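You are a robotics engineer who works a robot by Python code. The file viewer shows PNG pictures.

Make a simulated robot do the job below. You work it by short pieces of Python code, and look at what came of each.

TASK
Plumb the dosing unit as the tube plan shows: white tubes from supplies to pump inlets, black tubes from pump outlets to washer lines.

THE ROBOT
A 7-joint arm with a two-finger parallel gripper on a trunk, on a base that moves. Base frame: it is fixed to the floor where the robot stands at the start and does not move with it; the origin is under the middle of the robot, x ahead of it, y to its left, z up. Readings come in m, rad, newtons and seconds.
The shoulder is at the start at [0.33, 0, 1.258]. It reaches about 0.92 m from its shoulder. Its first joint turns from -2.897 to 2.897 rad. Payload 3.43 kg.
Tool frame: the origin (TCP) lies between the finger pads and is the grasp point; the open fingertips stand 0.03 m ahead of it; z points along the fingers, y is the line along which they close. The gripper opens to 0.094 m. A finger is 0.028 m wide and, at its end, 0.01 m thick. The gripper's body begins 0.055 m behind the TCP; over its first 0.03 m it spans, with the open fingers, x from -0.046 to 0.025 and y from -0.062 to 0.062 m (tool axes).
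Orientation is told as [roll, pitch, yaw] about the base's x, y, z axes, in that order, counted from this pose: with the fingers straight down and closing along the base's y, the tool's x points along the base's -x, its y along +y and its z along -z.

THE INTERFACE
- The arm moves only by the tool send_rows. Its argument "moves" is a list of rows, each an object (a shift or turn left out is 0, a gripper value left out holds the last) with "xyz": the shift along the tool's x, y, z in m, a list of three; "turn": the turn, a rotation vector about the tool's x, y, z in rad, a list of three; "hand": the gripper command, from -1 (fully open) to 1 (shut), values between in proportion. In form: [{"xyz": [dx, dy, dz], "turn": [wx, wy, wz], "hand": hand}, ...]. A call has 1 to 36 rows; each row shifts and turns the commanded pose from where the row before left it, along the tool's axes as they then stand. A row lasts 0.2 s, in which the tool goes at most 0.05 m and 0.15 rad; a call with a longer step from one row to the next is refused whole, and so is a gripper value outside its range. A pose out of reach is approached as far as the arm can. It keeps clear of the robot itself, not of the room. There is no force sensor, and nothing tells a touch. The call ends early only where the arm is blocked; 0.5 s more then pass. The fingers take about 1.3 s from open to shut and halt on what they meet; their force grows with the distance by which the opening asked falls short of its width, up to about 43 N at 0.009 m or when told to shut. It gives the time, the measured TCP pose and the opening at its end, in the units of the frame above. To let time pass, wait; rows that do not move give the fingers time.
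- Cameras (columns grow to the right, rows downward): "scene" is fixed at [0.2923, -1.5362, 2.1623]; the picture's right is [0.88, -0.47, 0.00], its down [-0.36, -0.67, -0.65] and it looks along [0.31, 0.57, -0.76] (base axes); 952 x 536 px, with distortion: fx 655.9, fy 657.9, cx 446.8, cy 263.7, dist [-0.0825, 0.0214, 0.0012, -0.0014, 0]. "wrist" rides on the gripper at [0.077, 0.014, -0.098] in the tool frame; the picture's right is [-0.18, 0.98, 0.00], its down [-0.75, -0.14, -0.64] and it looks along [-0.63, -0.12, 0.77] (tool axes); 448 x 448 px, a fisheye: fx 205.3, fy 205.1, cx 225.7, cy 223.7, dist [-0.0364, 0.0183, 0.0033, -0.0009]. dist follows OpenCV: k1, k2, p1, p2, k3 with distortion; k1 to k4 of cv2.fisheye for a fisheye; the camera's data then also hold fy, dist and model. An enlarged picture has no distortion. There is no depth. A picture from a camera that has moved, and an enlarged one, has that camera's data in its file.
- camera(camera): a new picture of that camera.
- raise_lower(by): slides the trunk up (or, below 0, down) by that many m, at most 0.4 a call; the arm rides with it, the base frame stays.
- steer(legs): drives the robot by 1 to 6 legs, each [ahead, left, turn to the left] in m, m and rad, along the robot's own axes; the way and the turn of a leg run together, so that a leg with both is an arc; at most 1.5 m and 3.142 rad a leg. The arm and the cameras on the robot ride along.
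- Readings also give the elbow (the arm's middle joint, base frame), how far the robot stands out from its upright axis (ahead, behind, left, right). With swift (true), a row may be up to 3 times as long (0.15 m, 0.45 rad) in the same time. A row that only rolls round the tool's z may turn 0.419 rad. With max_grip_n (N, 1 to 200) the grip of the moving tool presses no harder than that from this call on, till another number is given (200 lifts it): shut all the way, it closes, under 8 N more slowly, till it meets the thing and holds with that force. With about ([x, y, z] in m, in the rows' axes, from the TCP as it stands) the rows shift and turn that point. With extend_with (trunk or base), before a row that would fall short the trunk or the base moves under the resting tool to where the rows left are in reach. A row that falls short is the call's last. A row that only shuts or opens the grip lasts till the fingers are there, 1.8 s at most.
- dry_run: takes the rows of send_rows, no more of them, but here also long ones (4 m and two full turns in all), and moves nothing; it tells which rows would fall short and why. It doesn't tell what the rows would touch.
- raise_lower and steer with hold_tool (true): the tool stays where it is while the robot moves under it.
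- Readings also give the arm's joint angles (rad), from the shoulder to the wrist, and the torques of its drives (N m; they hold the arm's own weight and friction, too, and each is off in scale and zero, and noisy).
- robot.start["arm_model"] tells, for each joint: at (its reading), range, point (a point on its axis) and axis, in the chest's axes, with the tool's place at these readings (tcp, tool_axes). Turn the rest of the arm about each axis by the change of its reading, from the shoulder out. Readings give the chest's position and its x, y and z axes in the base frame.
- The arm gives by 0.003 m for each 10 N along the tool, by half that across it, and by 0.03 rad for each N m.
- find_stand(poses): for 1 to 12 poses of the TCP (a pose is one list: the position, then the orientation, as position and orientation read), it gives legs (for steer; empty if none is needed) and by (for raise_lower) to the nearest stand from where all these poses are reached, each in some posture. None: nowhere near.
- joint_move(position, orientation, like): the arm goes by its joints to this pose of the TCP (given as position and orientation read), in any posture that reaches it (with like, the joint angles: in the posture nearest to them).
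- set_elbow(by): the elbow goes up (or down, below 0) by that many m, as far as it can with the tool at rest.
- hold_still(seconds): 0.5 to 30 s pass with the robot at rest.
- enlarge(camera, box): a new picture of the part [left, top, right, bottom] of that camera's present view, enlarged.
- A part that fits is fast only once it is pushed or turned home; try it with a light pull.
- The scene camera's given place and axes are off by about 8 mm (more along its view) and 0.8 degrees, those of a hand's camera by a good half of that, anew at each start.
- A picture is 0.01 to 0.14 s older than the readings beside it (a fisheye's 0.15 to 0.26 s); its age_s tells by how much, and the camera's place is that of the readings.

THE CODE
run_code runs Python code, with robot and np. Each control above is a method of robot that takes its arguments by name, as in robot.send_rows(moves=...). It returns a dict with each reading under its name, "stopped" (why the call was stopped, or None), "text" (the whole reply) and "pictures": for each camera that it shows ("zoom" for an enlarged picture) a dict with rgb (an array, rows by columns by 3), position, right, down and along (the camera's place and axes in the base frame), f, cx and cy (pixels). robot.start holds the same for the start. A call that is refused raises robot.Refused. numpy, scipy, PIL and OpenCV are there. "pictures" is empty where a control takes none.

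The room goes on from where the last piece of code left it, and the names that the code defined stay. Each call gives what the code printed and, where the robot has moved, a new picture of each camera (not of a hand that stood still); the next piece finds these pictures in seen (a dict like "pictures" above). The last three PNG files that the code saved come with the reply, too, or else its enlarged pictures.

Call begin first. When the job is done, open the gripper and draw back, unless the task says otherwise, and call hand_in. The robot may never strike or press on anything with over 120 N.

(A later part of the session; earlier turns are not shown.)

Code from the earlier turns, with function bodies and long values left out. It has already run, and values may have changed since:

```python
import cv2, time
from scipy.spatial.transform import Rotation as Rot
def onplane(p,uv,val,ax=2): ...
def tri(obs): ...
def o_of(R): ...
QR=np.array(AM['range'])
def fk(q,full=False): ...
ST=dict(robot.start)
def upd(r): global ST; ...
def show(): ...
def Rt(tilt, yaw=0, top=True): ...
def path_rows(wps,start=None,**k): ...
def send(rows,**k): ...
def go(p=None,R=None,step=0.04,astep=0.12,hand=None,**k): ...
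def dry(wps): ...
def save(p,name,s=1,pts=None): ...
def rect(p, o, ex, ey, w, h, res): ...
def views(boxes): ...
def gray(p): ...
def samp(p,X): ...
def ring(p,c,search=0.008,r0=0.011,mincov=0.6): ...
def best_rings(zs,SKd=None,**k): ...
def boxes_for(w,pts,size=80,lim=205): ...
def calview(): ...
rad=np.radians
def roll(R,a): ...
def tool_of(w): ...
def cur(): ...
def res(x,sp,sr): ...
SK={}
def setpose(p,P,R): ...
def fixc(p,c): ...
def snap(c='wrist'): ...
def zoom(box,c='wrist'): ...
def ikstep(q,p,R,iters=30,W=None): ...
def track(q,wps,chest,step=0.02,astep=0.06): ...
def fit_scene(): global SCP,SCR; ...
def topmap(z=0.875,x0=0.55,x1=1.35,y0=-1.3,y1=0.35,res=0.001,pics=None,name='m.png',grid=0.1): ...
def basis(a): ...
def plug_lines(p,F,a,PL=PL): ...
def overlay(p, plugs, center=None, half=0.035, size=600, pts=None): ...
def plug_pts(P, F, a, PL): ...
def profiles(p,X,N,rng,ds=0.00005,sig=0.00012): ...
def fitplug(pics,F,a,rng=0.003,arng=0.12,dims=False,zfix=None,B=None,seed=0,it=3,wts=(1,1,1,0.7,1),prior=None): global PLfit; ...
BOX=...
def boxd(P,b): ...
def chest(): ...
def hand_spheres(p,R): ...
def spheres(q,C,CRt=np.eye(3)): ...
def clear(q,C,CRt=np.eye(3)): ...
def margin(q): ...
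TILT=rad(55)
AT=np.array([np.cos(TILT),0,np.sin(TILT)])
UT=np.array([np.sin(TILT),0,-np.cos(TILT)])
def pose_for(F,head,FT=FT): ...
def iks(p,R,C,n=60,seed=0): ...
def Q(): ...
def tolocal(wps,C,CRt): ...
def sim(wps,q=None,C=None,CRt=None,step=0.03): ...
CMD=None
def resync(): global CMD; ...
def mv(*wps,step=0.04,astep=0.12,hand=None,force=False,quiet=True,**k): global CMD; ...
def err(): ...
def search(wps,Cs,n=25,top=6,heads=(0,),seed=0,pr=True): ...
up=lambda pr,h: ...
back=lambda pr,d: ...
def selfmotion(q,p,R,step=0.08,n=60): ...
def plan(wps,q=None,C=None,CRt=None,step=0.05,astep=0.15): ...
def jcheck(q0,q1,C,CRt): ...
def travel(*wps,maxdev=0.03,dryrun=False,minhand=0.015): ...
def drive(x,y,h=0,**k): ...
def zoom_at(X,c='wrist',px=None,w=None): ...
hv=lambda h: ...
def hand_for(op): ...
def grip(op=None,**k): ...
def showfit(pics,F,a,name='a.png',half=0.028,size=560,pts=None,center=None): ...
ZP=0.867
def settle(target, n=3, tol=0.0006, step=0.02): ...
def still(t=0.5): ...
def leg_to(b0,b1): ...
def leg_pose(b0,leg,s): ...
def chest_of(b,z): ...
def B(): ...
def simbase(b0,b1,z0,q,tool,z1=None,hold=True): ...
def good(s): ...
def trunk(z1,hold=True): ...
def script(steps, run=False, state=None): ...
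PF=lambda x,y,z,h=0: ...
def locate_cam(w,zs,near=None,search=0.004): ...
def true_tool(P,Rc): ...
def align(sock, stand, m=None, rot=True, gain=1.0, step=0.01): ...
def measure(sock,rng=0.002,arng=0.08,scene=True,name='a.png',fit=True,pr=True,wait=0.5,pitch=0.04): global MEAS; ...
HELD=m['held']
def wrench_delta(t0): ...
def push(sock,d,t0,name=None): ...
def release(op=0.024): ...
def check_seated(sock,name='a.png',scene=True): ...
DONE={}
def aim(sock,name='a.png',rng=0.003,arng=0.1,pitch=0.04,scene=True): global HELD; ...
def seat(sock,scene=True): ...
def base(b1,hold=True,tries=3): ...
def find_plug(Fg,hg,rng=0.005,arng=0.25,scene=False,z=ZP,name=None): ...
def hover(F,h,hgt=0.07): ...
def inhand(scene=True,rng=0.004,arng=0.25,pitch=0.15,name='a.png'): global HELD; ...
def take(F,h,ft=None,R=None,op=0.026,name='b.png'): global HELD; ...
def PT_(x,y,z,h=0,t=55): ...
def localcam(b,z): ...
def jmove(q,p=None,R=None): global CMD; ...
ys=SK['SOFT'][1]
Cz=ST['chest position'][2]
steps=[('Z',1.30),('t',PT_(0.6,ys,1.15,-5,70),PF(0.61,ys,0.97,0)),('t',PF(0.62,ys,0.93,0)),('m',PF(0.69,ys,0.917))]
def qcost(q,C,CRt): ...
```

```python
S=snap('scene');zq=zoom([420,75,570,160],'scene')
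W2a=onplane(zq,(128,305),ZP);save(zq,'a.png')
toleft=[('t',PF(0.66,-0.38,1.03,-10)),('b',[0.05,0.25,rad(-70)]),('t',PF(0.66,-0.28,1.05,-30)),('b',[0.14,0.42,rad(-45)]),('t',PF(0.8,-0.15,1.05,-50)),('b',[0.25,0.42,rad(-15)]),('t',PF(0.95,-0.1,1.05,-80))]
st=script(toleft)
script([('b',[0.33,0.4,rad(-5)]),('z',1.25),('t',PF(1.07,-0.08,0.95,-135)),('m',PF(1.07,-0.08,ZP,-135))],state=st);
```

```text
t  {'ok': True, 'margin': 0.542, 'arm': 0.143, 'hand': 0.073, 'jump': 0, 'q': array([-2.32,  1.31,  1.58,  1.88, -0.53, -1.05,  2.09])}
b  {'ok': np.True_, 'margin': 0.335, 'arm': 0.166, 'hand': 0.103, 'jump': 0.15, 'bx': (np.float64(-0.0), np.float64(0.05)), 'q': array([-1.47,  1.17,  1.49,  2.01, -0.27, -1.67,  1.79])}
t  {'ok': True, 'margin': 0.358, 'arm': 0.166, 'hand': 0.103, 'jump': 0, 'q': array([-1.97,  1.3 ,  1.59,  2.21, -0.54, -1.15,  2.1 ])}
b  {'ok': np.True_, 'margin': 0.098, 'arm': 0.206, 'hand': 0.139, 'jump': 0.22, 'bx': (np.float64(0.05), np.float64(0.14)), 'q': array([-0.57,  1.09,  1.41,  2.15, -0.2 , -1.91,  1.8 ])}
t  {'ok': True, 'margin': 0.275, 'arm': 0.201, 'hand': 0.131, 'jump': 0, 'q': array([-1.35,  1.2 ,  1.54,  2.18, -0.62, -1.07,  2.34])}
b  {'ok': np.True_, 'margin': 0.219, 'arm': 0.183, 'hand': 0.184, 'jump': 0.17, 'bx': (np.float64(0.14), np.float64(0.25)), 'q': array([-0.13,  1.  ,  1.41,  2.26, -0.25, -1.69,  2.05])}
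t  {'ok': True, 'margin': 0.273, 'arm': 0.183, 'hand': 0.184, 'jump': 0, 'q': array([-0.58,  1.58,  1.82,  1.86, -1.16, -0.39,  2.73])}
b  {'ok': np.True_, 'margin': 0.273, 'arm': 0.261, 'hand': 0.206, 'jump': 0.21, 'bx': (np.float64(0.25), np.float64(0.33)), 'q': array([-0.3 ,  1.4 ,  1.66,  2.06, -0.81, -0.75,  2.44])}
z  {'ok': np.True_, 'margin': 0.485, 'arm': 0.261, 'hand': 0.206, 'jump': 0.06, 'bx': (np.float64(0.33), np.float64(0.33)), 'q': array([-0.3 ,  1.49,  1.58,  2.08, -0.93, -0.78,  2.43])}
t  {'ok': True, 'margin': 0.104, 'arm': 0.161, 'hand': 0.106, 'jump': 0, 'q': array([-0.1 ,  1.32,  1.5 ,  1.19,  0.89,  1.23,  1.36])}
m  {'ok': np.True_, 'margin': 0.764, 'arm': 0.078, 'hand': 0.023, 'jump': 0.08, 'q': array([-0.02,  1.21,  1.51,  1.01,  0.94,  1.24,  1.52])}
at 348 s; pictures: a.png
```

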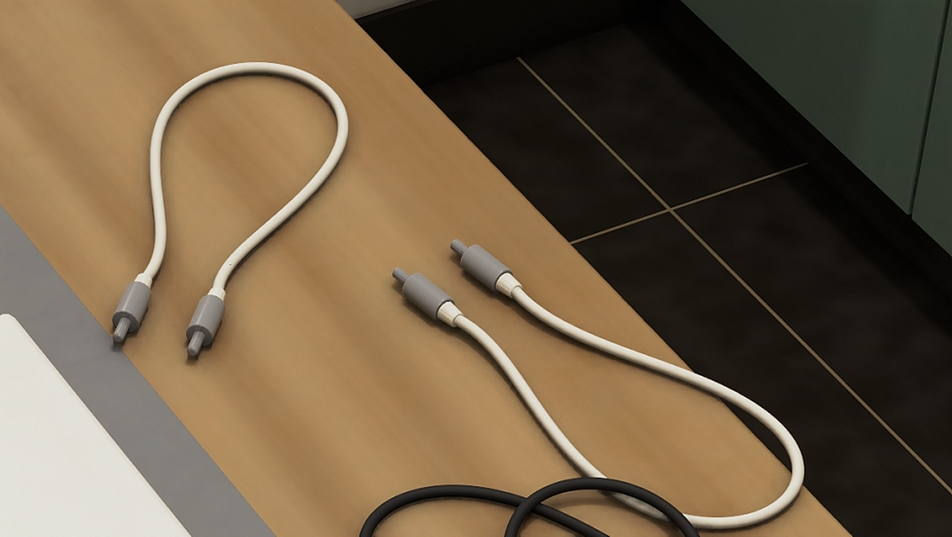

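```python
F,a,s=fitplug([zq],onplane(zq,(124,323),ZP),hv(rad(-135)),0.004,0.25,zfix=ZP);h=np.arctan2(a[1],a[0]);print(F,np.degrees(h),s)
script(toleft+[('b',[0.31,0.4,rad(-5)]),('z',1.25)],True)
g=hover(F,h,0.08);show();F,h,_=find_plug(F,h,0.006,0.15,name='a.png')
```

```text
[ 1.0615 -0.0707  0.867 ] -133.33250164097865 0.5601480459457852
t 381.2 p [1.0862, -0.0438, 0.971] o [-0.004, 0.96, 0.809] open 0.0398 
 q [-0.117, 1.311, 1.491, 1.196, 0.915, 1.232, 1.354] elbow [1.002, 0.3461, 1.1584] base [0.3124, 0.403, -0.088] chest [0.6411, 0.3749, 1.2487]
plug [ 1.0625 -0.0697  0.867 ] heading -133.6 pitch -0.003 score 0.68
at 382 s; pictures: scene, wrist, a.png
```

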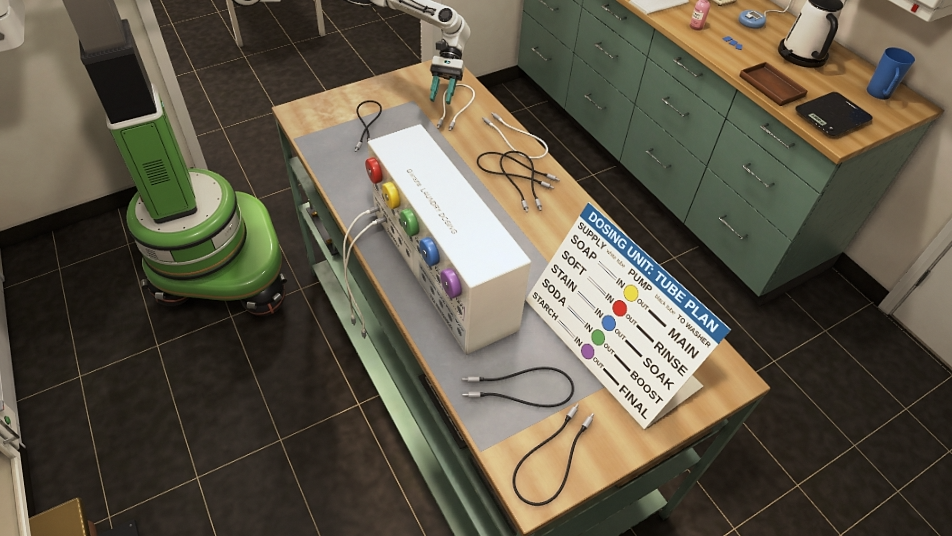

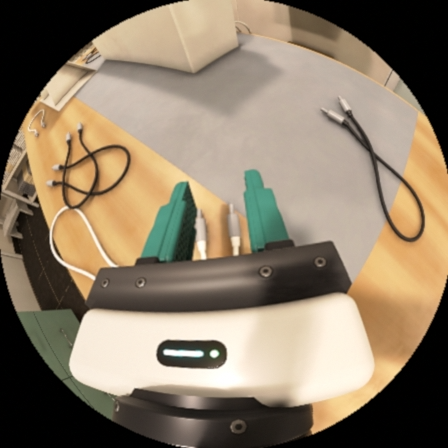

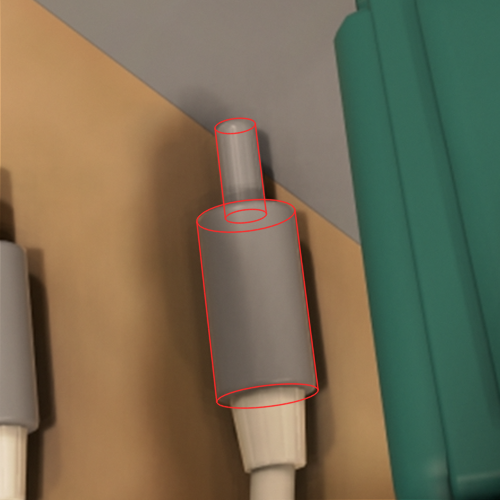

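```python
FT=np.array([-0.014,0,0.0315])+0.019*AT+0.0058*UT
def take(F,h,ft=None,R=None,op=0.026,name='b.png'):
    global HELD
    ft=FT if ft is None else ft;R=Rt(TILT,h) if R is None else R;g=(np.array([F[0],F[1],ZP])-R@ft,R)
    grip(op);mv(up(g,0.03),step=0.02);settle(up(g,0.012),n=1,tol=0.001);mv((CMD[0]-[0,0,0.008],None),step=0.005);still()
    e=cur()[0]-g[0];mv((CMD[0]-[0.7*e[0],0.7*e[1],0.002],None));still();t0=np.array(ST['joint torques']);log=[]
    for i in range(5):
        mv((CMD[0]-[0,0,0.002 if i==0 else 0.0012],None));still();e=cur()[0]-g[0];f=wrench_delta(t0);log.append((round(e[2]*1e3,1),round(f[2],1)))
        if e[2]<-0.0005 or f[2]>7: break
    o=grip();still();e=cur()[0]-g[0];print('height, force:',[(float(a),float(b)) for a,b in log],'grasp error mm',np.round(e*1e3,1),'opening',o)
    HELD=[ft+0.0005*(R.T@hv(h)),R.T@hv(h)]
    if name:
        z=zoom_at(F);save(overlay(z,[(F,hv(h))],half=0.03,size=500)[0],name)
    if not 0.0105<o<0.0135: raise RuntimeError('bad grasp')
    mv((CMD[0]+[0,0,0.04],None),step=0.01);print('opening lifted',ST['opening'])
take(F,h)
ys=SK['STAIN'][1]
lift=[('Z',1.39),('t',PT_(1.07,-0.1,1.15,-100,60),PT_(1.07,-0.1,1.40,-55,80))]
carry=[('r',[0.0,0.42,rad(-50)]),('t',PT_(0.56,-0.45,1.38,-40,80)),('Z',1.30),('t',PT_(0.56,ys,1.15,-30,70),PF(0.58,ys,1.0,-15)),('b',[0.03,0.25,rad(-72)]),('t',PF(0.6,ys,0.97,0)),('b',[0.04,0.03,rad(-85)]),('t',PF(0.62,ys,0.93,0))]
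script(lift+carry+[('m',PF(0.735,ys,0.917))]);
```

```text
height, force: [(0.1, -0.3), (-0.3, 0.2), (-1.6, 3.6)] grasp error mm [ 0.8 -1.8 -2. ] opening 0.0123
opening lifted 0.0123
Z  {'ok': True, 'margin': 0.757, 'arm': 0.115, 'hand': 0.06, 'jump': 0.0, 'bx': (np.float64(0.31), np.float64(0.31)), 'q': array([-0.08,  1.25,  1.49,  1.09,  0.95,  1.25,  1.43])}
no plan [ 1.0767 -0.0619  1.1704]
at 395 s; pictures: scene, wrist, b.png
```

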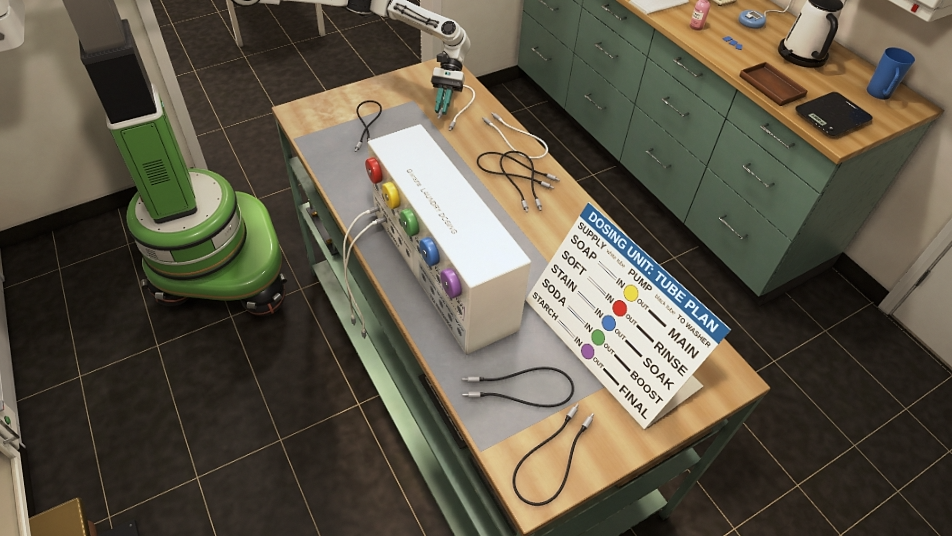

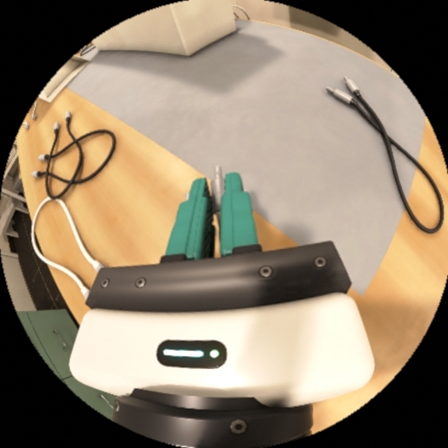

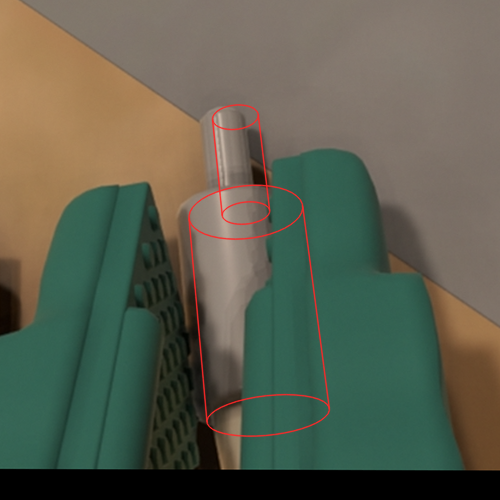

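```python
plan_greedy=plan
def plan_dp(wps,q=None,C=None,CRt=None,step=0.06,astep=0.15):
    if C is None: C,CRt=chest()
    if CRt is None: CRt=np.eye(3)
    q=Q() if q is None else np.array(q);p,R=fk(q);poses=[(p,R)]
    for p1,R1 in tolocal(wps,C,CRt):
        w=Rot.from_matrix(R.T@R1).as_rotvec();n=int(max(1,np.ceil(np.linalg.norm(p1-p)/step),np.ceil(np.linalg.norm(w)/astep)))
        poses+=[(p+(p1-p)*i/n,R@Rot.from_rotvec(w*i/n).as_matrix()) for i in range(1,n+1)];p,R=p1,R1
    layer=[(0.0,[q])]
    for k,(pi,Ri) in enumerate(poses):
        nxt=[]
        for c,path in layer:
            a,e=ikstep(path[-1],pi,Ri,12)
            if e<1e-3 and np.abs(a-path[-1]).max()<0.7 and (k==0 or margin(a)>0.06): nxt.append((c+np.linalg.norm(a-path[-1])*2,path+[a] if k else path))
        if not nxt: return None
        nxt.sort(key=lambda t:t[0]);curves=[];layer=[]
        for c,path in nxt:
            if not any(np.abs(sm-path[-1]).max(1).min()<0.15 for sm in curves): curves.append(selfmotion(path[-1],pi,Ri,0.2,25))
        for sm in curves:
            mem=[(c,path,int(np.abs(sm-path[-1]).max(1).argmin())) for c,path in nxt if np.abs(sm-path[-1]).max(1).min()<0.15]
            cl=np.array([min(clear(a,C,CRt)) for a in sm]) if False else None
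            qc=np.array([qcost(a,C,CRt) for a in sm])
            for j,a in enumerate(sm):
                if margin(a)<0.06 and k: continue
                best=min(mem,key=lambda m:m[0]+abs(m[2]-j)*0.4+0.2*qc[min(m[2],j):max(m[2],j)+1].sum())
                i=best[2];seg=list(sm[i+1:j+1]) if j>i else list(sm[j:i][::-1])
                layer.append((best[0]+abs(i-j)*0.4+0.2*qc[min(i,j):max(i,j)+1].sum()+qc[j]*(2.0 if k==len(poses)-1 else 0.3),best[1]+seg))
        if not layer: return None
    return np.array(min(layer,key=lambda t:t[0])[1])
def plan(wps,q=None,C=None,CRt=None,**k):
    qs=plan_greedy(wps,q,C,CRt)
    if qs is not None and margin(qs[1:]).min()>0.07 and np.abs(np.diff(qs,axis=0)).max()<1.3: return qs
    q2=plan_dp(wps,q,C,CRt)
    return q2 if q2 is not None else qs
t0=time.time();script(lift+carry+[('m',PF(0.735,ys,0.917))]);print(time.time()-t0)
```

```text
Z  {'ok': True, 'margin': 0.757, 'arm': 0.115, 'hand': 0.06, 'jump': 0.0, 'bx': (np.float64(0.31), np.float64(0.31)), 'q': array([-0.08,  1.25,  1.49,  1.09,  0.95,  1.25,  1.43])}
t  {'ok': True, 'margin': 0.228, 'arm': 0.256, 'hand': 0.201, 'jump': 0, 'q': array([-0.32,  1.61,  1.28,  2.06, -0.56, -0.98,  1.99])}
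r  {'ok': True, 'margin': 0.508, 'arm': 0.309, 'hand': 0.254, 'jump': 0.0, 'bx': (np.float64(0.0), np.float64(0.31)), 'q': array([-0.32,  1.61,  1.28,  2.06, -0.56, -0.98,  1.99])}
t  {'ok': True, 'margin': 0.443, 'arm': 0.343, 'hand': 0.316, 'jump': 0, 'q': array([-0.46,  1.37,  1.13,  1.83, -0.1 , -1.56,  2.05])}
Z  {'ok': True, 'margin': 0.443, 'arm': 0.306, 'hand': 0.248, 'jump': 0.0, 'bx': (np.float64(0.0), np.float64(0.0)), 'q': array([-0.46,  1.37,  1.13,  1.83, -0.1 , -1.56,  2.05])}
t  {'ok': True, 'margin': 0.348, 'arm': 0.233, 'hand': 0.168, 'jump': 0, 'q': array([-0.21,  1.35,  1.55,  1.2 , -0.4 , -1.56,  1.51])}
b  {'ok': np.True_, 'margin': 0.345, 'arm': 0.218, 'hand': 0.168, 'jump': 0.18, 'bx': (np.float64(0.0), np.float64(0.03)), 'q': array([-1.26,  1.44,  1.76,  1.92, -0.43, -1.59,  1.4 ])}
t  {'ok': True, 'margin': 0.213, 'arm': 0.209, 'hand': 0.153, 'jump': 0, 'q': array([-1.19,  1.16,  1.56,  1.74, -0.21, -1.79,  1.51])}
b  {'ok': np.True_, 'margin': 0.213, 'arm': 0.209, 'hand': 0.153, 'jump': 0.13, 'bx': (np.float64(0.03), np.float64(0.04)), 'q': array([-2.1 ,  1.3 ,  1.79,  2.1 , -0.26, -1.5 ,  1.56])}
t  {'ok': True, 'margin': 0.577, 'arm': 0.197, 'hand': 0.132, 'jump': 0, 'q': array([-2.13,  1.16,  1.78,  1.99, -0.16, -1.42,  1.66])}
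m  {'ok': np.True_, 'margin': 0.577, 'arm': 0.082, 'hand': 0.017, 'jump': 0.12, 'q': array([-2.  ,  1.19,  1.68,  1.56, -0.25, -1.12,  1.77])}
2.4978504180908203
at 395 s; pictures: none, as the robot has not moved
```

```python
script(lift,True);still(1);z1=zoom([300,0,560,220],'scene')
script([('r',[0.03,0.42,rad(-35)]),('t',PT_(0.54,-0.42,1.38,-40,80))],True);still(4);show();save(z1,'a.png')
```

```text
posture differs [-0.031  1.632  1.367  1.861 -0.279 -1.646  1.74 ] [ 0.0018  1.3678  1.1372  1.9015 -0.0705 -1.6914  2.0303]
posture differs [ 0.033  1.634  1.372  1.766 -0.248 -1.747  1.73 ] [ 0.1616  1.1237  0.8801  1.8741  0.2551 -1.7435  2.3016]
t 415.2 p [0.5065, -0.3937, 1.3863] o [-0.009, 1.398, 2.436] open 0.0123 
 q [0.033, 1.634, 1.372, 1.768, -0.246, -1.749, 1.728] elbow [0.5828, -0.0189, 1.4214] base [0.0351, 0.4169, -0.602] chest [0.3071, 0.2294, 1.3906]
at 415 s; pictures: scene, wrist, a.png
```

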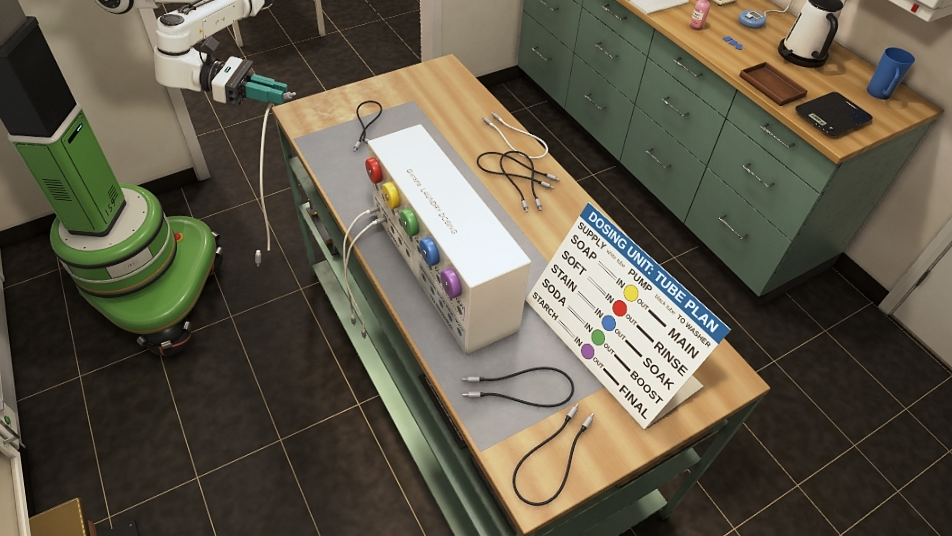

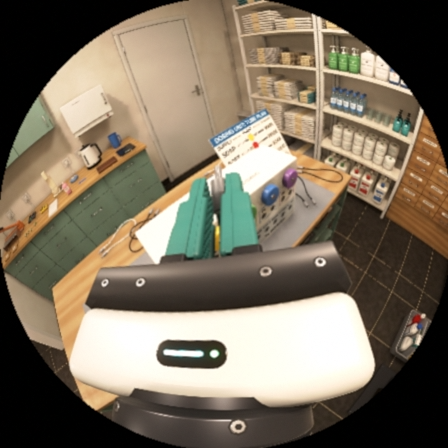

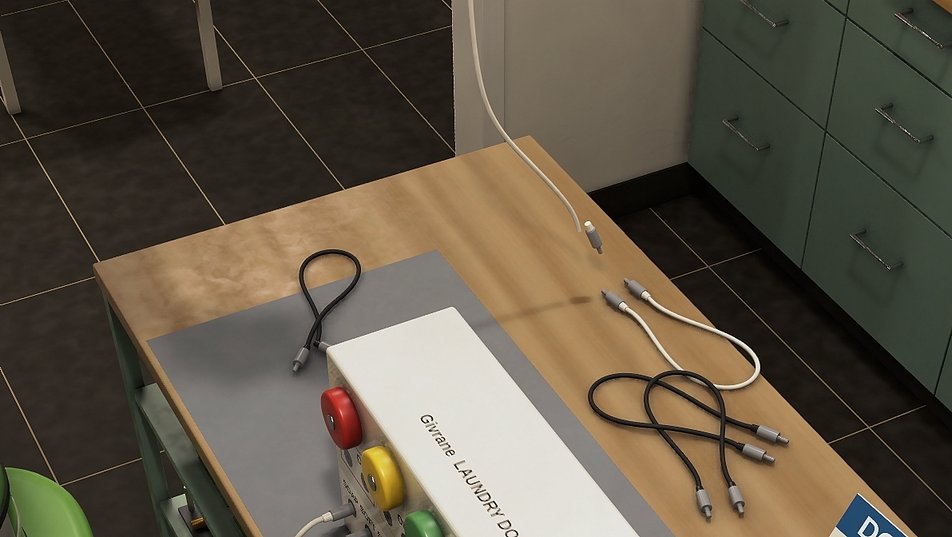

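```python
still(8)
script([('Z',1.30),('t',PT_(0.55,ys,1.15,-30,70),PF(0.56,ys,1.0,-15)),('b',[0.03,0.25,rad(-72)]),('t',PF(0.58,ys,0.97,0)),('b',[0.04,0.03,rad(-85)]),('t',PF(0.6,ys,0.93,0))],True)
still(8);mv(PF(0.69,ys,0.917),step=0.006);aim('STAIN')
```

```text
base landed [ 0.0399  0.2874 -1.093 ] for [ 0.03    0.25   -1.2566] [-0.831  1.449  1.77   1.868 -0.485 -1.742  1.255] cut short: leg 1
rings 7 0.23 corr [-1.   0.3  0.7] | tip-sock [-22.92  -1.25   2.43] axis [1.    0.004 0.   ] sc 0.51 | held [ 3.1  0.1 43.4] [ 0.576 -0.006  0.817]
rings 7 0.43 corr [-1.  -0.5  0.2] | tip-sock [-5.26  0.5   0.5 ] axis [ 1.    -0.002  0.017] sc 0.5 | held [ 3.1  0.1 43.5] [0.589 0.    0.808]
at 466 s; pictures: scene, wrist, a.png
```

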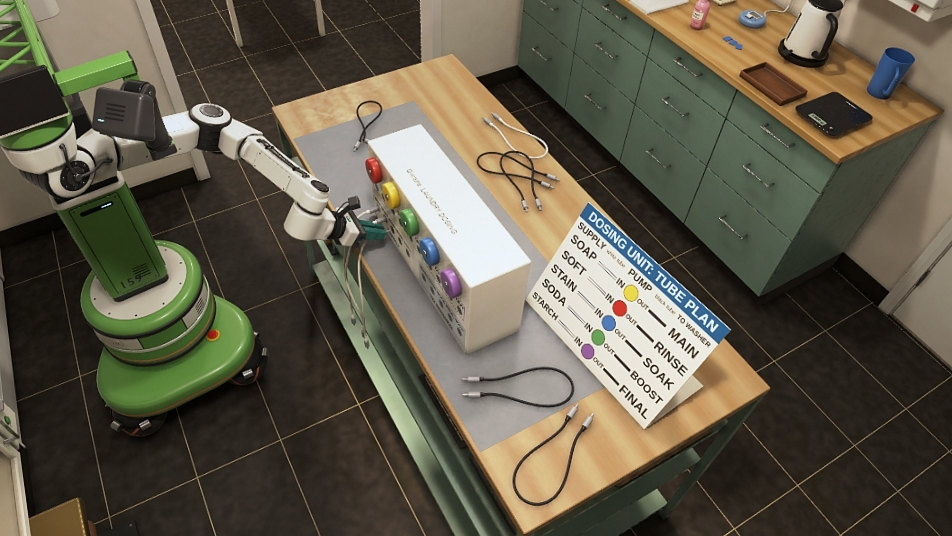

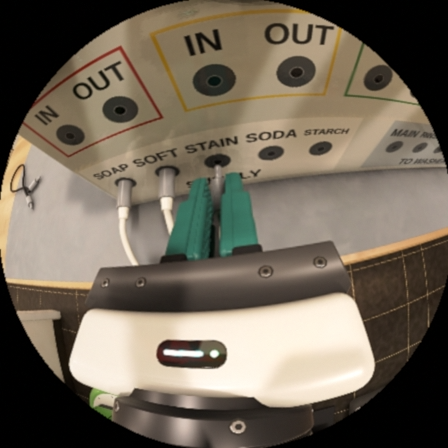

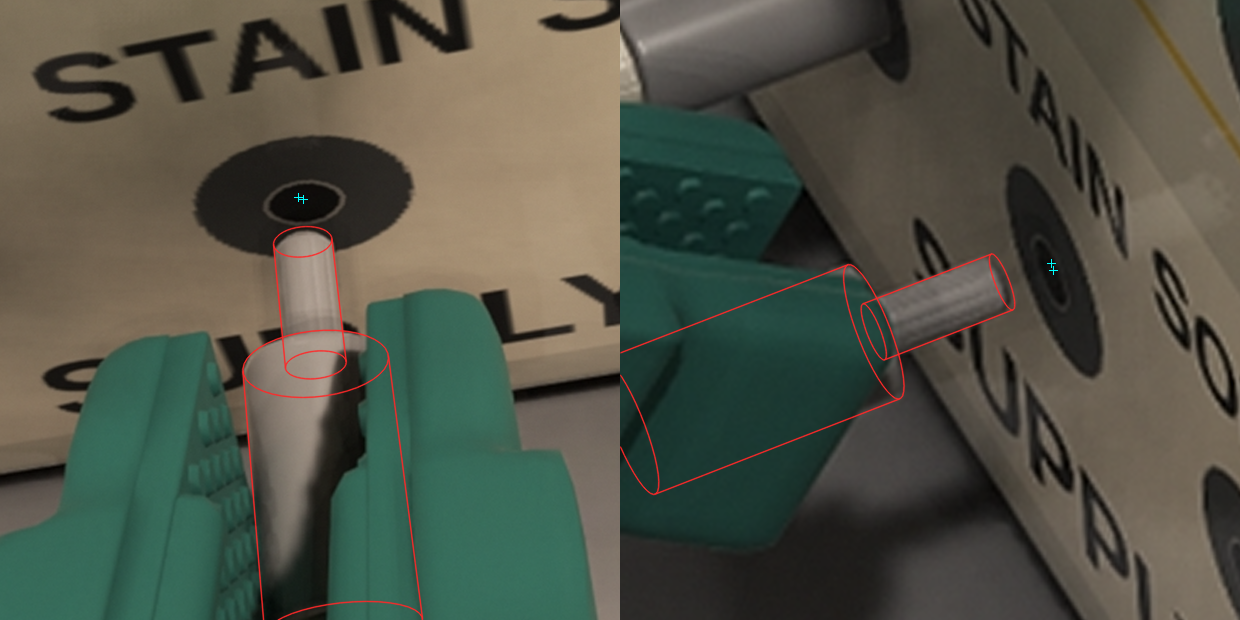

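```python
def seat(sock,scene=True):
    for i in range(5):
        align(sock,0.002,rot=(i==0),gain=1.0 if i<2 else 0.7);m=measure(sock,name=None,fit=False,scene=False,pr=False);e=m['tip']-SK[sock]
        if np.hypot(e[1],e[2])<0.0005: break
    print('aimed',np.round(e*1e3,2),np.round(m['a'],3),i)
    T0=np.array(ST['joint torques']);x0=CMD[0][0]-e[0];log=[]
    def step(d):
        mv((CMD[0]+[d,0,0],None),step=0.002);m=measure(sock,name=None,fit=False,pr=False,scene=False);e=m['tip']-SK[sock];f=wrench_delta(T0)
        log.append('%.1f/%.0fN'%(e[0]*1e3,-f[0]));return e,f
    for i in range(18):
        last=e[0];e,f=step(0.002 if e[0]<0.002 else (0.004 if e[0]<0.007 else 0.002));lag=CMD[0][0]-x0-e[0]
        if e[0]<0.0025 and lag>0.0045: print(log,e);mv((CMD[0]-[lag+0.005,0,0],None),step=0.004);raise RuntimeError('did not enter')
        if e[0]>0.0126 and e[0]-last<0.0003 and lag>0.006: break
        if lag>0.015 or f[0]<-32: print('FORCE CAP');break
    d=e[0];e,f=step(-lag);e,f=step(-0.002)
    ok=d>0.0126 and e[0]>d-0.0007;print(' '.join(log));print('depth %.1f, after pull %.1f'%(d*1e3,e[0]*1e3),'OK' if ok else 'NOT FAST','side',np.round(e[1:]*1e3,1))
    mv((CMD[0]+[0.003,0,0],None))
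    if not ok: raise RuntimeError('not seated')
    release();DONE[sock]=check_seated(sock,'b.png',scene)
seat('STAIN');save(zoom([290,190,470,360],'scene'),'a.png')
```

```text
aimed [-1.63  0.13  0.43] [ 1.    -0.002  0.004] 1
0.4/-2N 2.2/-1N 4.4/5N 8.0/6N 8.7/9N 9.2/11N 12.2/11N 14.0/12N 14.0/14N 14.0/-1N 14.0/-6N
depth 14.0, after pull 14.0 OK side [ 0.  -0.4]
STAIN rings 9 body front - socket, mm [ 0.03  0.02 -0.02] axis [ 1.    -0.002  0.006] 0.6
at 487 s; pictures: scene, wrist, b.png, a.png
```

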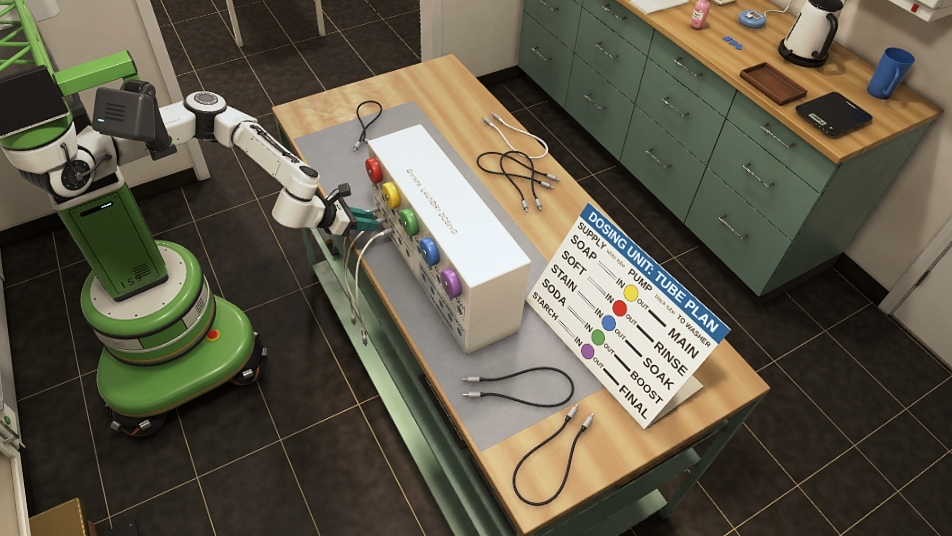

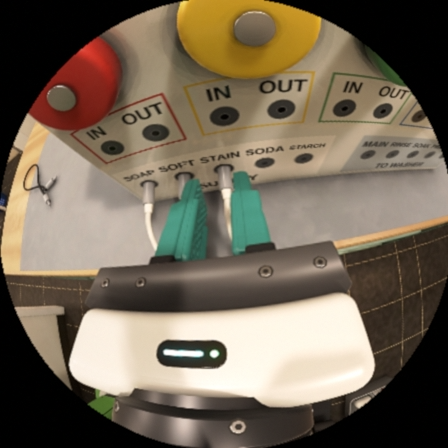

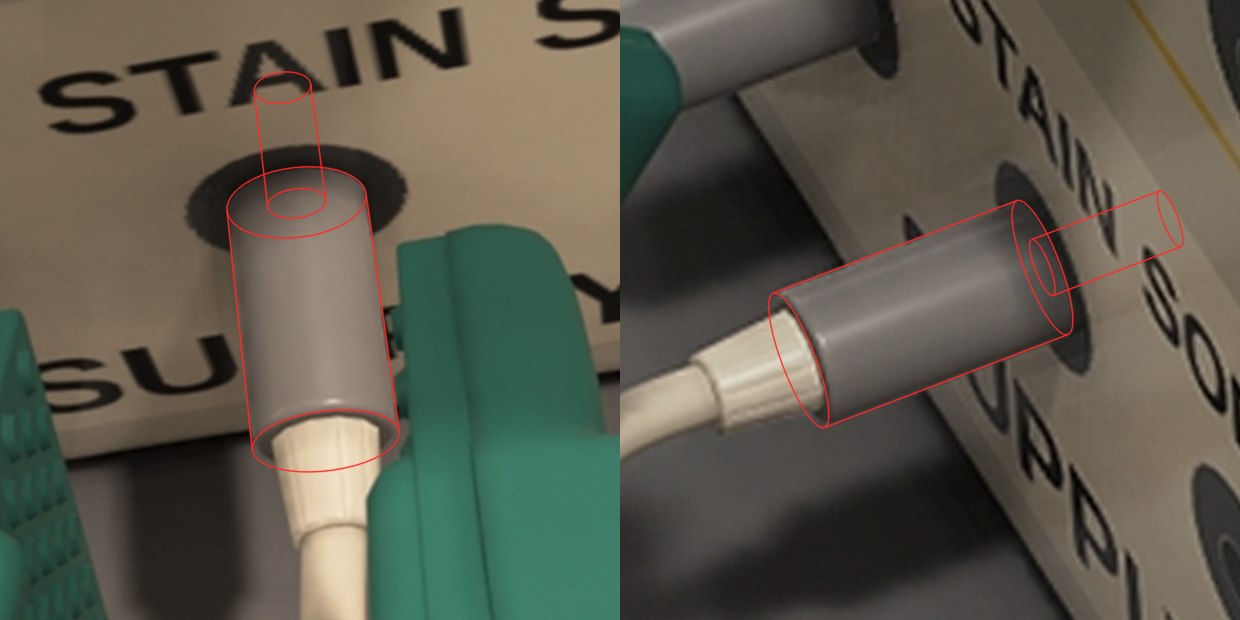

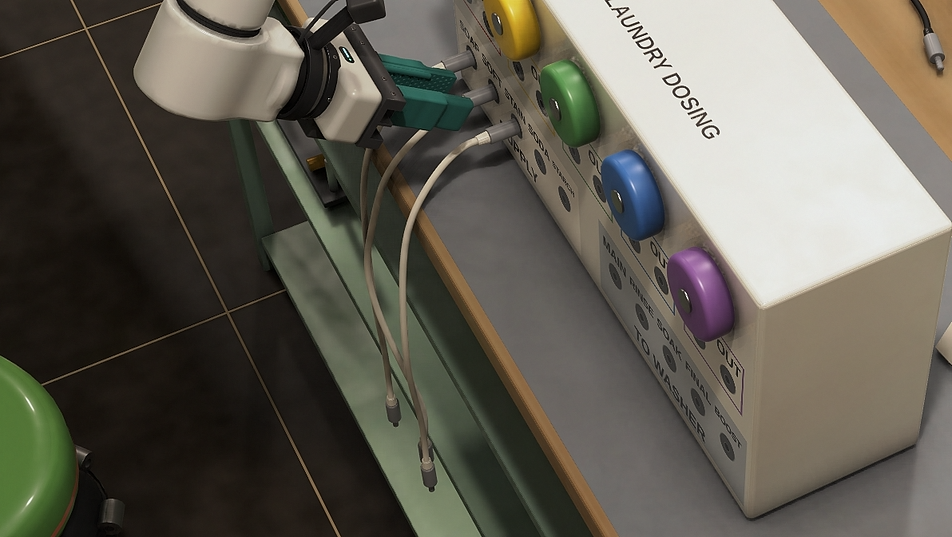

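```python
script(toleft[:-1]+[('t',PF(0.88,0.0,1.03,-75))],True);grip(0.09);still();show()
w=snap();zz=[zoom_at([0.83,-0.03,ZP],px=130,w=w)]
topmap(z=ZP,x0=0.7,x1=1.05,y0=-0.2,y1=0.25,res=0.0006,pics=[snap('scene'),w]+zz,grid=0.05)
```

```text
t 511.1 p [0.8697, 0.0353, 1.0532] o [-0.003, 0.953, 1.832] open 0.0898 
 q [-0.939, 1.307, 1.765, 2.274, -0.838, -0.709, 2.637] elbow [0.8704, 0.5235, 1.1995] base [0.2469, 0.4195, -0.272] chest [0.5664, 0.3325, 1.3046]
at 511 s; pictures: scene, wrist, m.png
```

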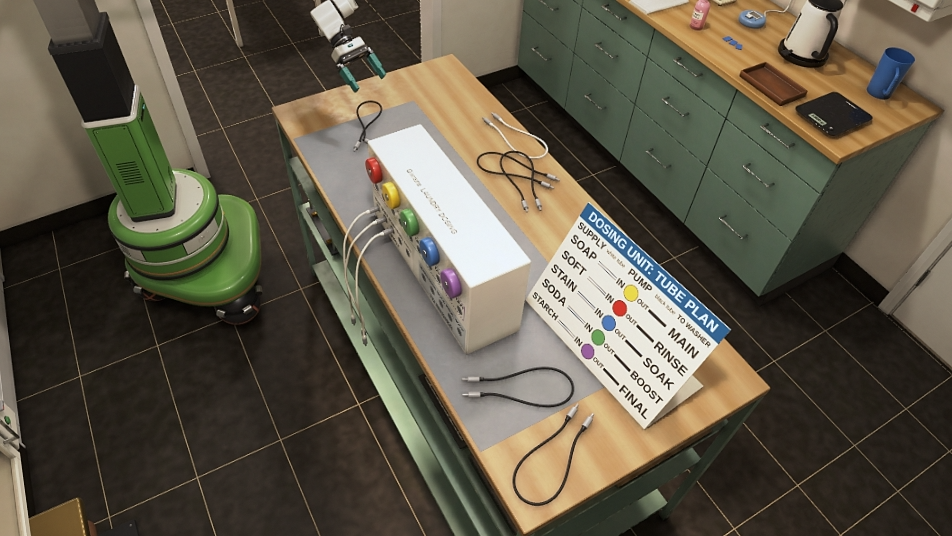

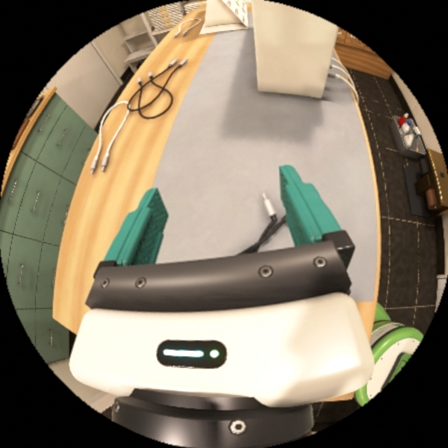

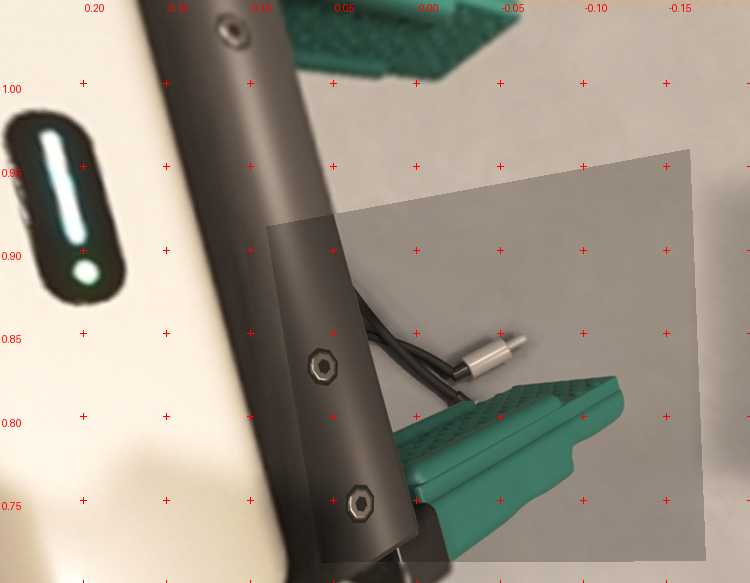

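```python
travel(PF(0.812,-0.035,0.97,-95));still();w=snap();zz=[zoom_at([0.81,-0.04,ZP],px=110,w=w)]
topmap(z=ZP,x0=0.74,x1=0.9,y0=-0.12,y1=0.08,res=0.00025,pics=[w]+zz,grid=0.02)
```

```text
at 513 s; pictures: scene, wrist, m.png
```

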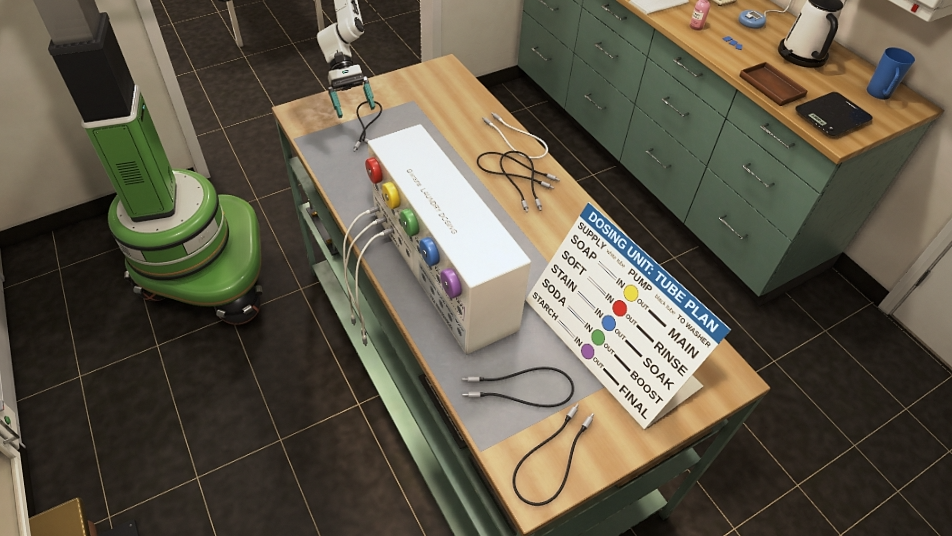

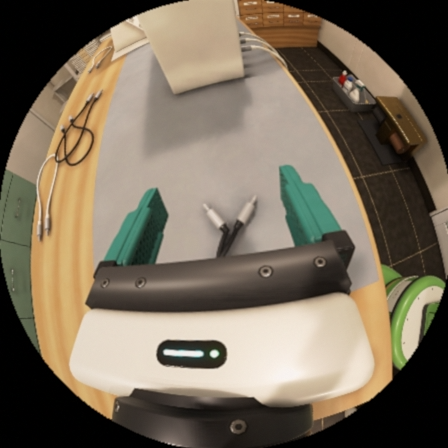

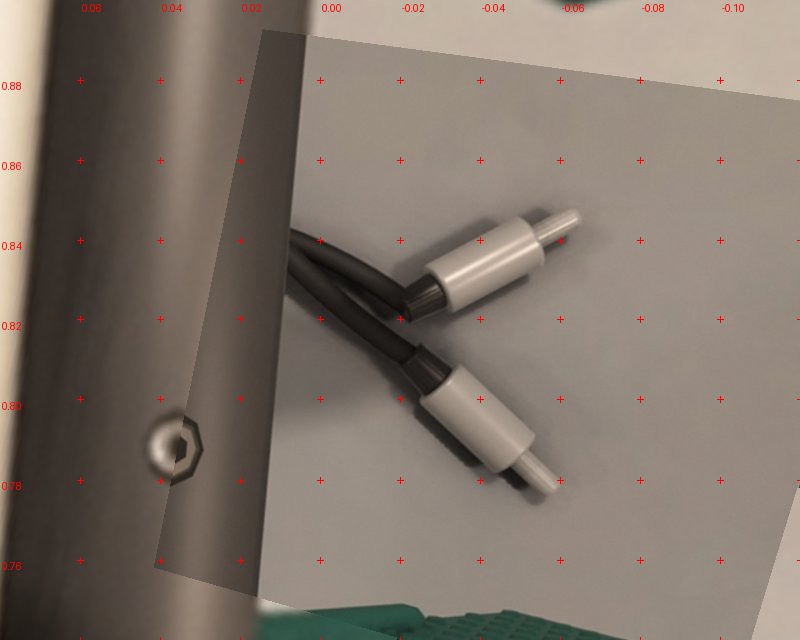

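```python
F,h,_=find_plug([0.785,-0.049],rad(-134),0.004,0.15)
g=hover(F,h,0.06);show();F,h,_=find_plug(F,h,0.003,0.1,scene=False,name='a.png')
take(F,h,op=0.023)
```

```text
plug [ 0.787  -0.0481  0.867 ] heading -133.4 pitch 0.018 score 0.68
t 517.6 p [0.8124, -0.021, 0.9497] o [-0.002, 0.963, 0.814] open 0.0397 
 q [-0.543, 1.442, 2.028, 2.009, 0.969, 0.511, 1.168] elbow [0.9309, 0.3988, 1.2406] base [0.2469, 0.4195, -0.272] chest [0.5669, 0.333, 1.3045]
plug [ 0.7873 -0.0477  0.867 ] heading -133.2 pitch 0.014 score 0.71
height, force: [(1.8, -0.2), (-0.4, -0.4), (-0.6, -0.1)] grasp error mm [-0.6 -0.5 -0.9] opening 0.0119
opening lifted 0.0119
at 529 s; pictures: scene, wrist, a.png, b.png
```

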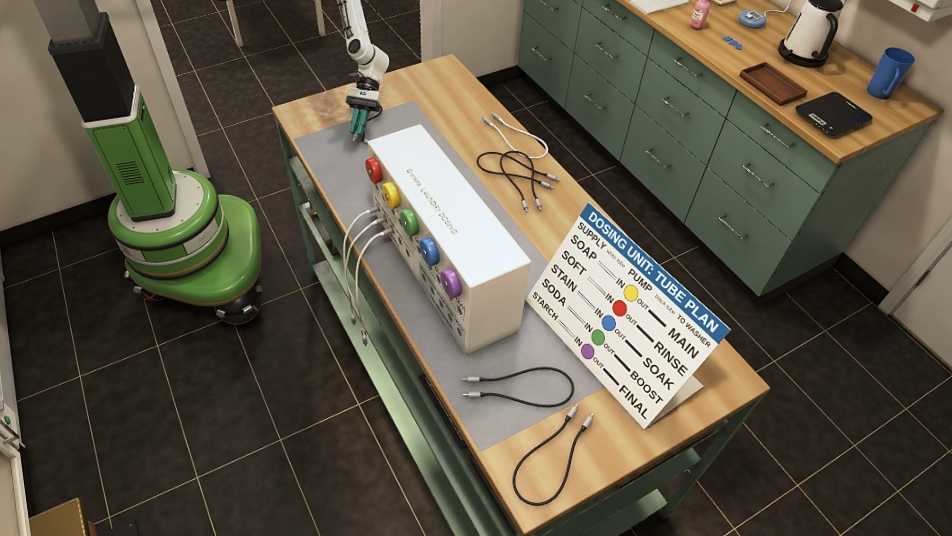

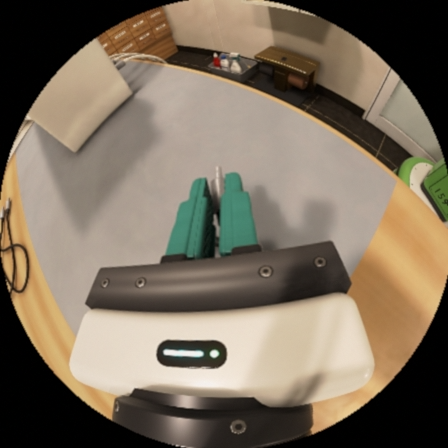

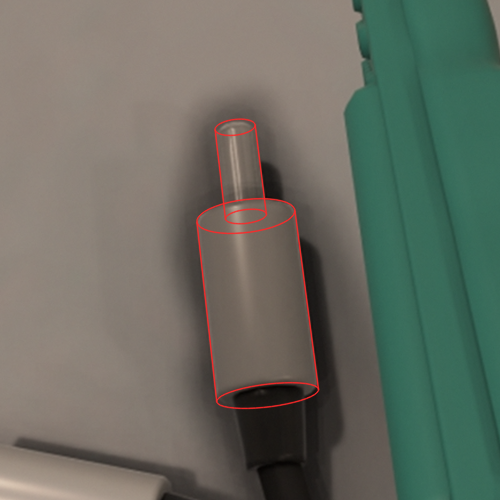

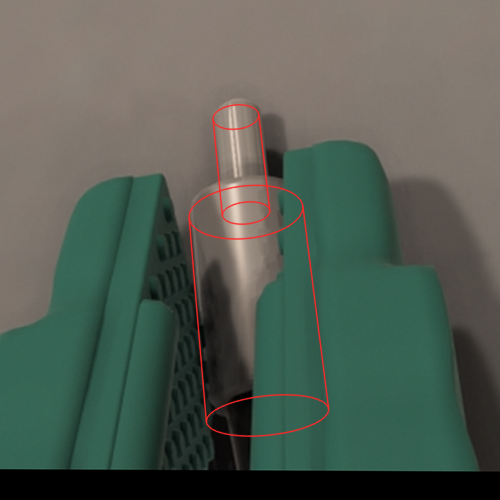

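```python
ys=SK['MAIN'][1]
lift=[('Z',1.39),('t',PT_(0.88,-0.05,1.12,-95,60),PT_(1.0,-0.1,1.40,-55,80))]
out=[('r',[0.03,0.42,rad(-38)]),('t',PT_(0.54,-0.42,1.38,-40,80))]
def down_to(ys): return [('Z',1.30),('t',PT_(0.55,-0.45,1.15,-30,70),PF(0.56,-0.45,1.0,-15)),('b',[0.03,0.25,rad(-72)]),('t',PF(0.56,-0.45,0.97,0)),('b',[0.04,0.03,rad(-88)])]
rest=down_to(ys)+[('r',[0.13,ys+0.45,rad(-88)])]
st=script(lift+out+rest);print(st[3][0]+st[3][1]@FT)
```

```text
Z  {'ok': True, 'margin': 0.52, 'arm': 0.117, 'hand': 0.063, 'jump': 0.0, 'bx': (np.float64(0.25), np.float64(0.25)), 'q': array([-0.54,  1.4 ,  2.05,  1.97,  0.98,  0.52,  1.2 ])}
t  {'ok': True, 'margin': 0.351, 'arm': 0.202, 'hand': 0.148, 'jump': 0, 'q': array([-0.56,  1.33,  1.09,  2.12, -0.64, -1.06,  2.33])}
r  {'ok': True, 'margin': 0.441, 'arm': 0.35, 'hand': 0.283, 'jump': 0.0, 'bx': (np.float64(0.03), np.float64(0.25)), 'q': array([-0.56,  1.33,  1.09,  2.12, -0.64, -1.06,  2.33])}
t  {'ok': True, 'margin': 0.236, 'arm': 0.33, 'hand': 0.32, 'jump': 0, 'q': array([-0.05,  1.36,  1.12,  1.86, -0.  , -1.77,  2.04])}
Z  {'ok': True, 'margin': 0.236, 'arm': 0.29, 'hand': 0.266, 'jump': 0.0, 'bx': (np.float64(0.03), np.float64(0.03)), 'q': array([-0.05,  1.36,  1.12,  1.86, -0.  , -1.77,  2.04])}
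t  {'ok': True, 'margin': 0.226, 'arm': 0.244, 'hand': 0.188, 'jump': 0, 'q': array([ 0.26,  1.37,  1.55,  1.01, -0.44, -1.61,  1.44])}
b  {'ok': np.True_, 'margin': 0.237, 'arm': 0.209, 'hand': 0.188, 'jump': 0.2, 'bx': (np.float64(0.03), np.float64(0.04)), 'q': array([-1.2 ,  1.51,  1.83,  1.95, -0.48, -1.6 ,  1.28])}
t  {'ok': True, 'margin': 0.151, 'arm': 0.221, 'hand': 0.188, 'jump': 0, 'q': array([-1.13,  1.26,  1.67,  1.79, -0.32, -1.86,  1.33])}
b  {'ok': np.True_, 'margin': 0.151, 'arm': 0.221, 'hand': 0.193, 'jump': 0.14, 'bx': (np.float64(0.03), np.float64(0.04)), 'q': array([-2.07,  1.45,  1.91,  2.15, -0.33, -1.52,  1.34])}
r  {'ok': True, 'margin': 0.419, 'arm': 0.174, 'hand': 0.103, 'jump': 0.0, 'bx': (np.float64(0.04), np.float64(0.13)), 'q': array([-2.07,  1.45,  1.91,  2.15, -0.33, -1.52,  1.34])}
[ 0.65   -0.6579  0.97  ]
at 529 s; pictures: none, as the robot has not moved
```

```python
def down_to(ys): return [('Z',1.30),('t',PT_(0.55,-0.45,1.15,-30,70),PF(0.56,-0.45,1.0,-15)),('b',[0.03,0.25,rad(-72)]),('t',PF(0.56,-0.45,0.97,-10)),('b',[0.12,0.05,rad(-98)]),('t',PF(0.56,-0.45,0.97,0))]
def along(ys): return [('r',[0.12,ys+0.5,rad(-98)]),('t',PF(0.6,ys,0.93,0))]
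script(lift+out+down_to(ys)+along(ys)+[('m',PF(0.735,ys,0.917))])
script(lift,True);still(2);z1=zoom([300,0,560,220],'scene');save(z1,'a.png')
script(out,True);still(10)
```

```text
Z  {'ok': True, 'margin': 0.52, 'arm': 0.117, 'hand': 0.063, 'jump': 0.0, 'bx': (np.float64(0.25), np.float64(0.25)), 'q': array([-0.54,  1.4 ,  2.05,  1.97,  0.98,  0.52,  1.2 ])}
t  {'ok': True, 'margin': 0.351, 'arm': 0.202, 'hand': 0.148, 'jump': 0, 'q': array([-0.56,  1.33,  1.09,  2.12, -0.64, -1.06,  2.33])}
r  {'ok': True, 'margin': 0.441, 'arm': 0.35, 'hand': 0.283, 'jump': 0.0, 'bx': (np.float64(0.03), np.float64(0.25)), 'q': array([-0.56,  1.33,  1.09,  2.12, -0.64, -1.06,  2.33])}
t  {'ok': True, 'margin': 0.236, 'arm': 0.33, 'hand': 0.32, 'jump': 0, 'q': array([-0.05,  1.36,  1.12,  1.86, -0.  , -1.77,  2.04])}
Z  {'ok': True, 'margin': 0.236, 'arm': 0.29, 'hand': 0.266, 'jump': 0.0, 'bx': (np.float64(0.03), np.float64(0.03)), 'q': array([-0.05,  1.36,  1.12,  1.86, -0.  , -1.77,  2.04])}
t  {'ok': True, 'margin': 0.226, 'arm': 0.244, 'hand': 0.188, 'jump': 0, 'q': array([ 0.26,  1.37,  1.55,  1.01, -0.44, -1.61,  1.44])}
b  {'ok': np.True_, 'margin': 0.237, 'arm': 0.209, 'hand': 0.188, 'jump': 0.2, 'bx': (np.float64(0.03), np.float64(0.04)), 'q': array([-1.2 ,  1.51,  1.83,  1.95, -0.48, -1.6 ,  1.28])}
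t  {'ok': True, 'margin': 0.252, 'arm': 0.232, 'hand': 0.188, 'jump': 0, 'q': array([-1.26,  1.17,  1.63,  1.92, -0.2 , -1.75,  1.54])}
b  {'ok': np.True_, 'margin': 0.252, 'arm': 0.232, 'hand': 0.194, 'jump': 0.16, 'bx': (np.float64(0.03), np.float64(0.12)), 'q': array([-2.32,  1.38,  1.89,  2.23, -0.26, -1.43,  1.51])}
t  {'ok': True, 'margin': 0.355, 'arm': 0.26, 'hand': 0.193, 'jump': 0, 'q': array([-2.22,  1.36,  1.86,  2.18, -0.28, -1.63,  1.39])}
r  {'ok': True, 'margin': 0.374, 'arm': 0.25, 'hand': 0.193, 'jump': 0.0, 'bx': (np.float64(0.12), np.float64(0.12)), 'q': array([-2.22,  1.36,  1.86,  2.18, -0.28, -1.63,  1.39])}
t  {'ok': True, 'margin': 0.44, 'arm': 0.217, 'hand': 0.152, 'jump': 0, 'q': array([-2.23,  1.28,  1.88,  2.02, -0.21, -1.49,  1.46])}
m  {'ok': np.True_, 'margin': 0.515, 'arm': 0.082, 'hand': 0.017, 'jump': 0.11, 'q': array([-2.13,  1.3 ,  1.79,  1.54, -0.31, -1.13,  1.61])}
posture differs [-0.614  1.784  2.035  2.077 -0.449 -0.031  2.03 ] [-0.6065  1.7964  2.0707  2.0244 -0.7544  0.0302  2.3426]
posture differs [-0.632  1.665  1.316  2.138 -0.578 -0.906  1.929] [-0.5774  1.3975  1.1285  2.1217 -0.6362 -1.0338  2.2603]
posture differs [-0.098  1.609  1.346  1.82  -0.234 -1.747  1.756] [-0.0698  1.3728  1.1508  1.8653 -0.016  -1.7747  2.0036]
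at 555 s; pictures: scene, wrist, a.png
```

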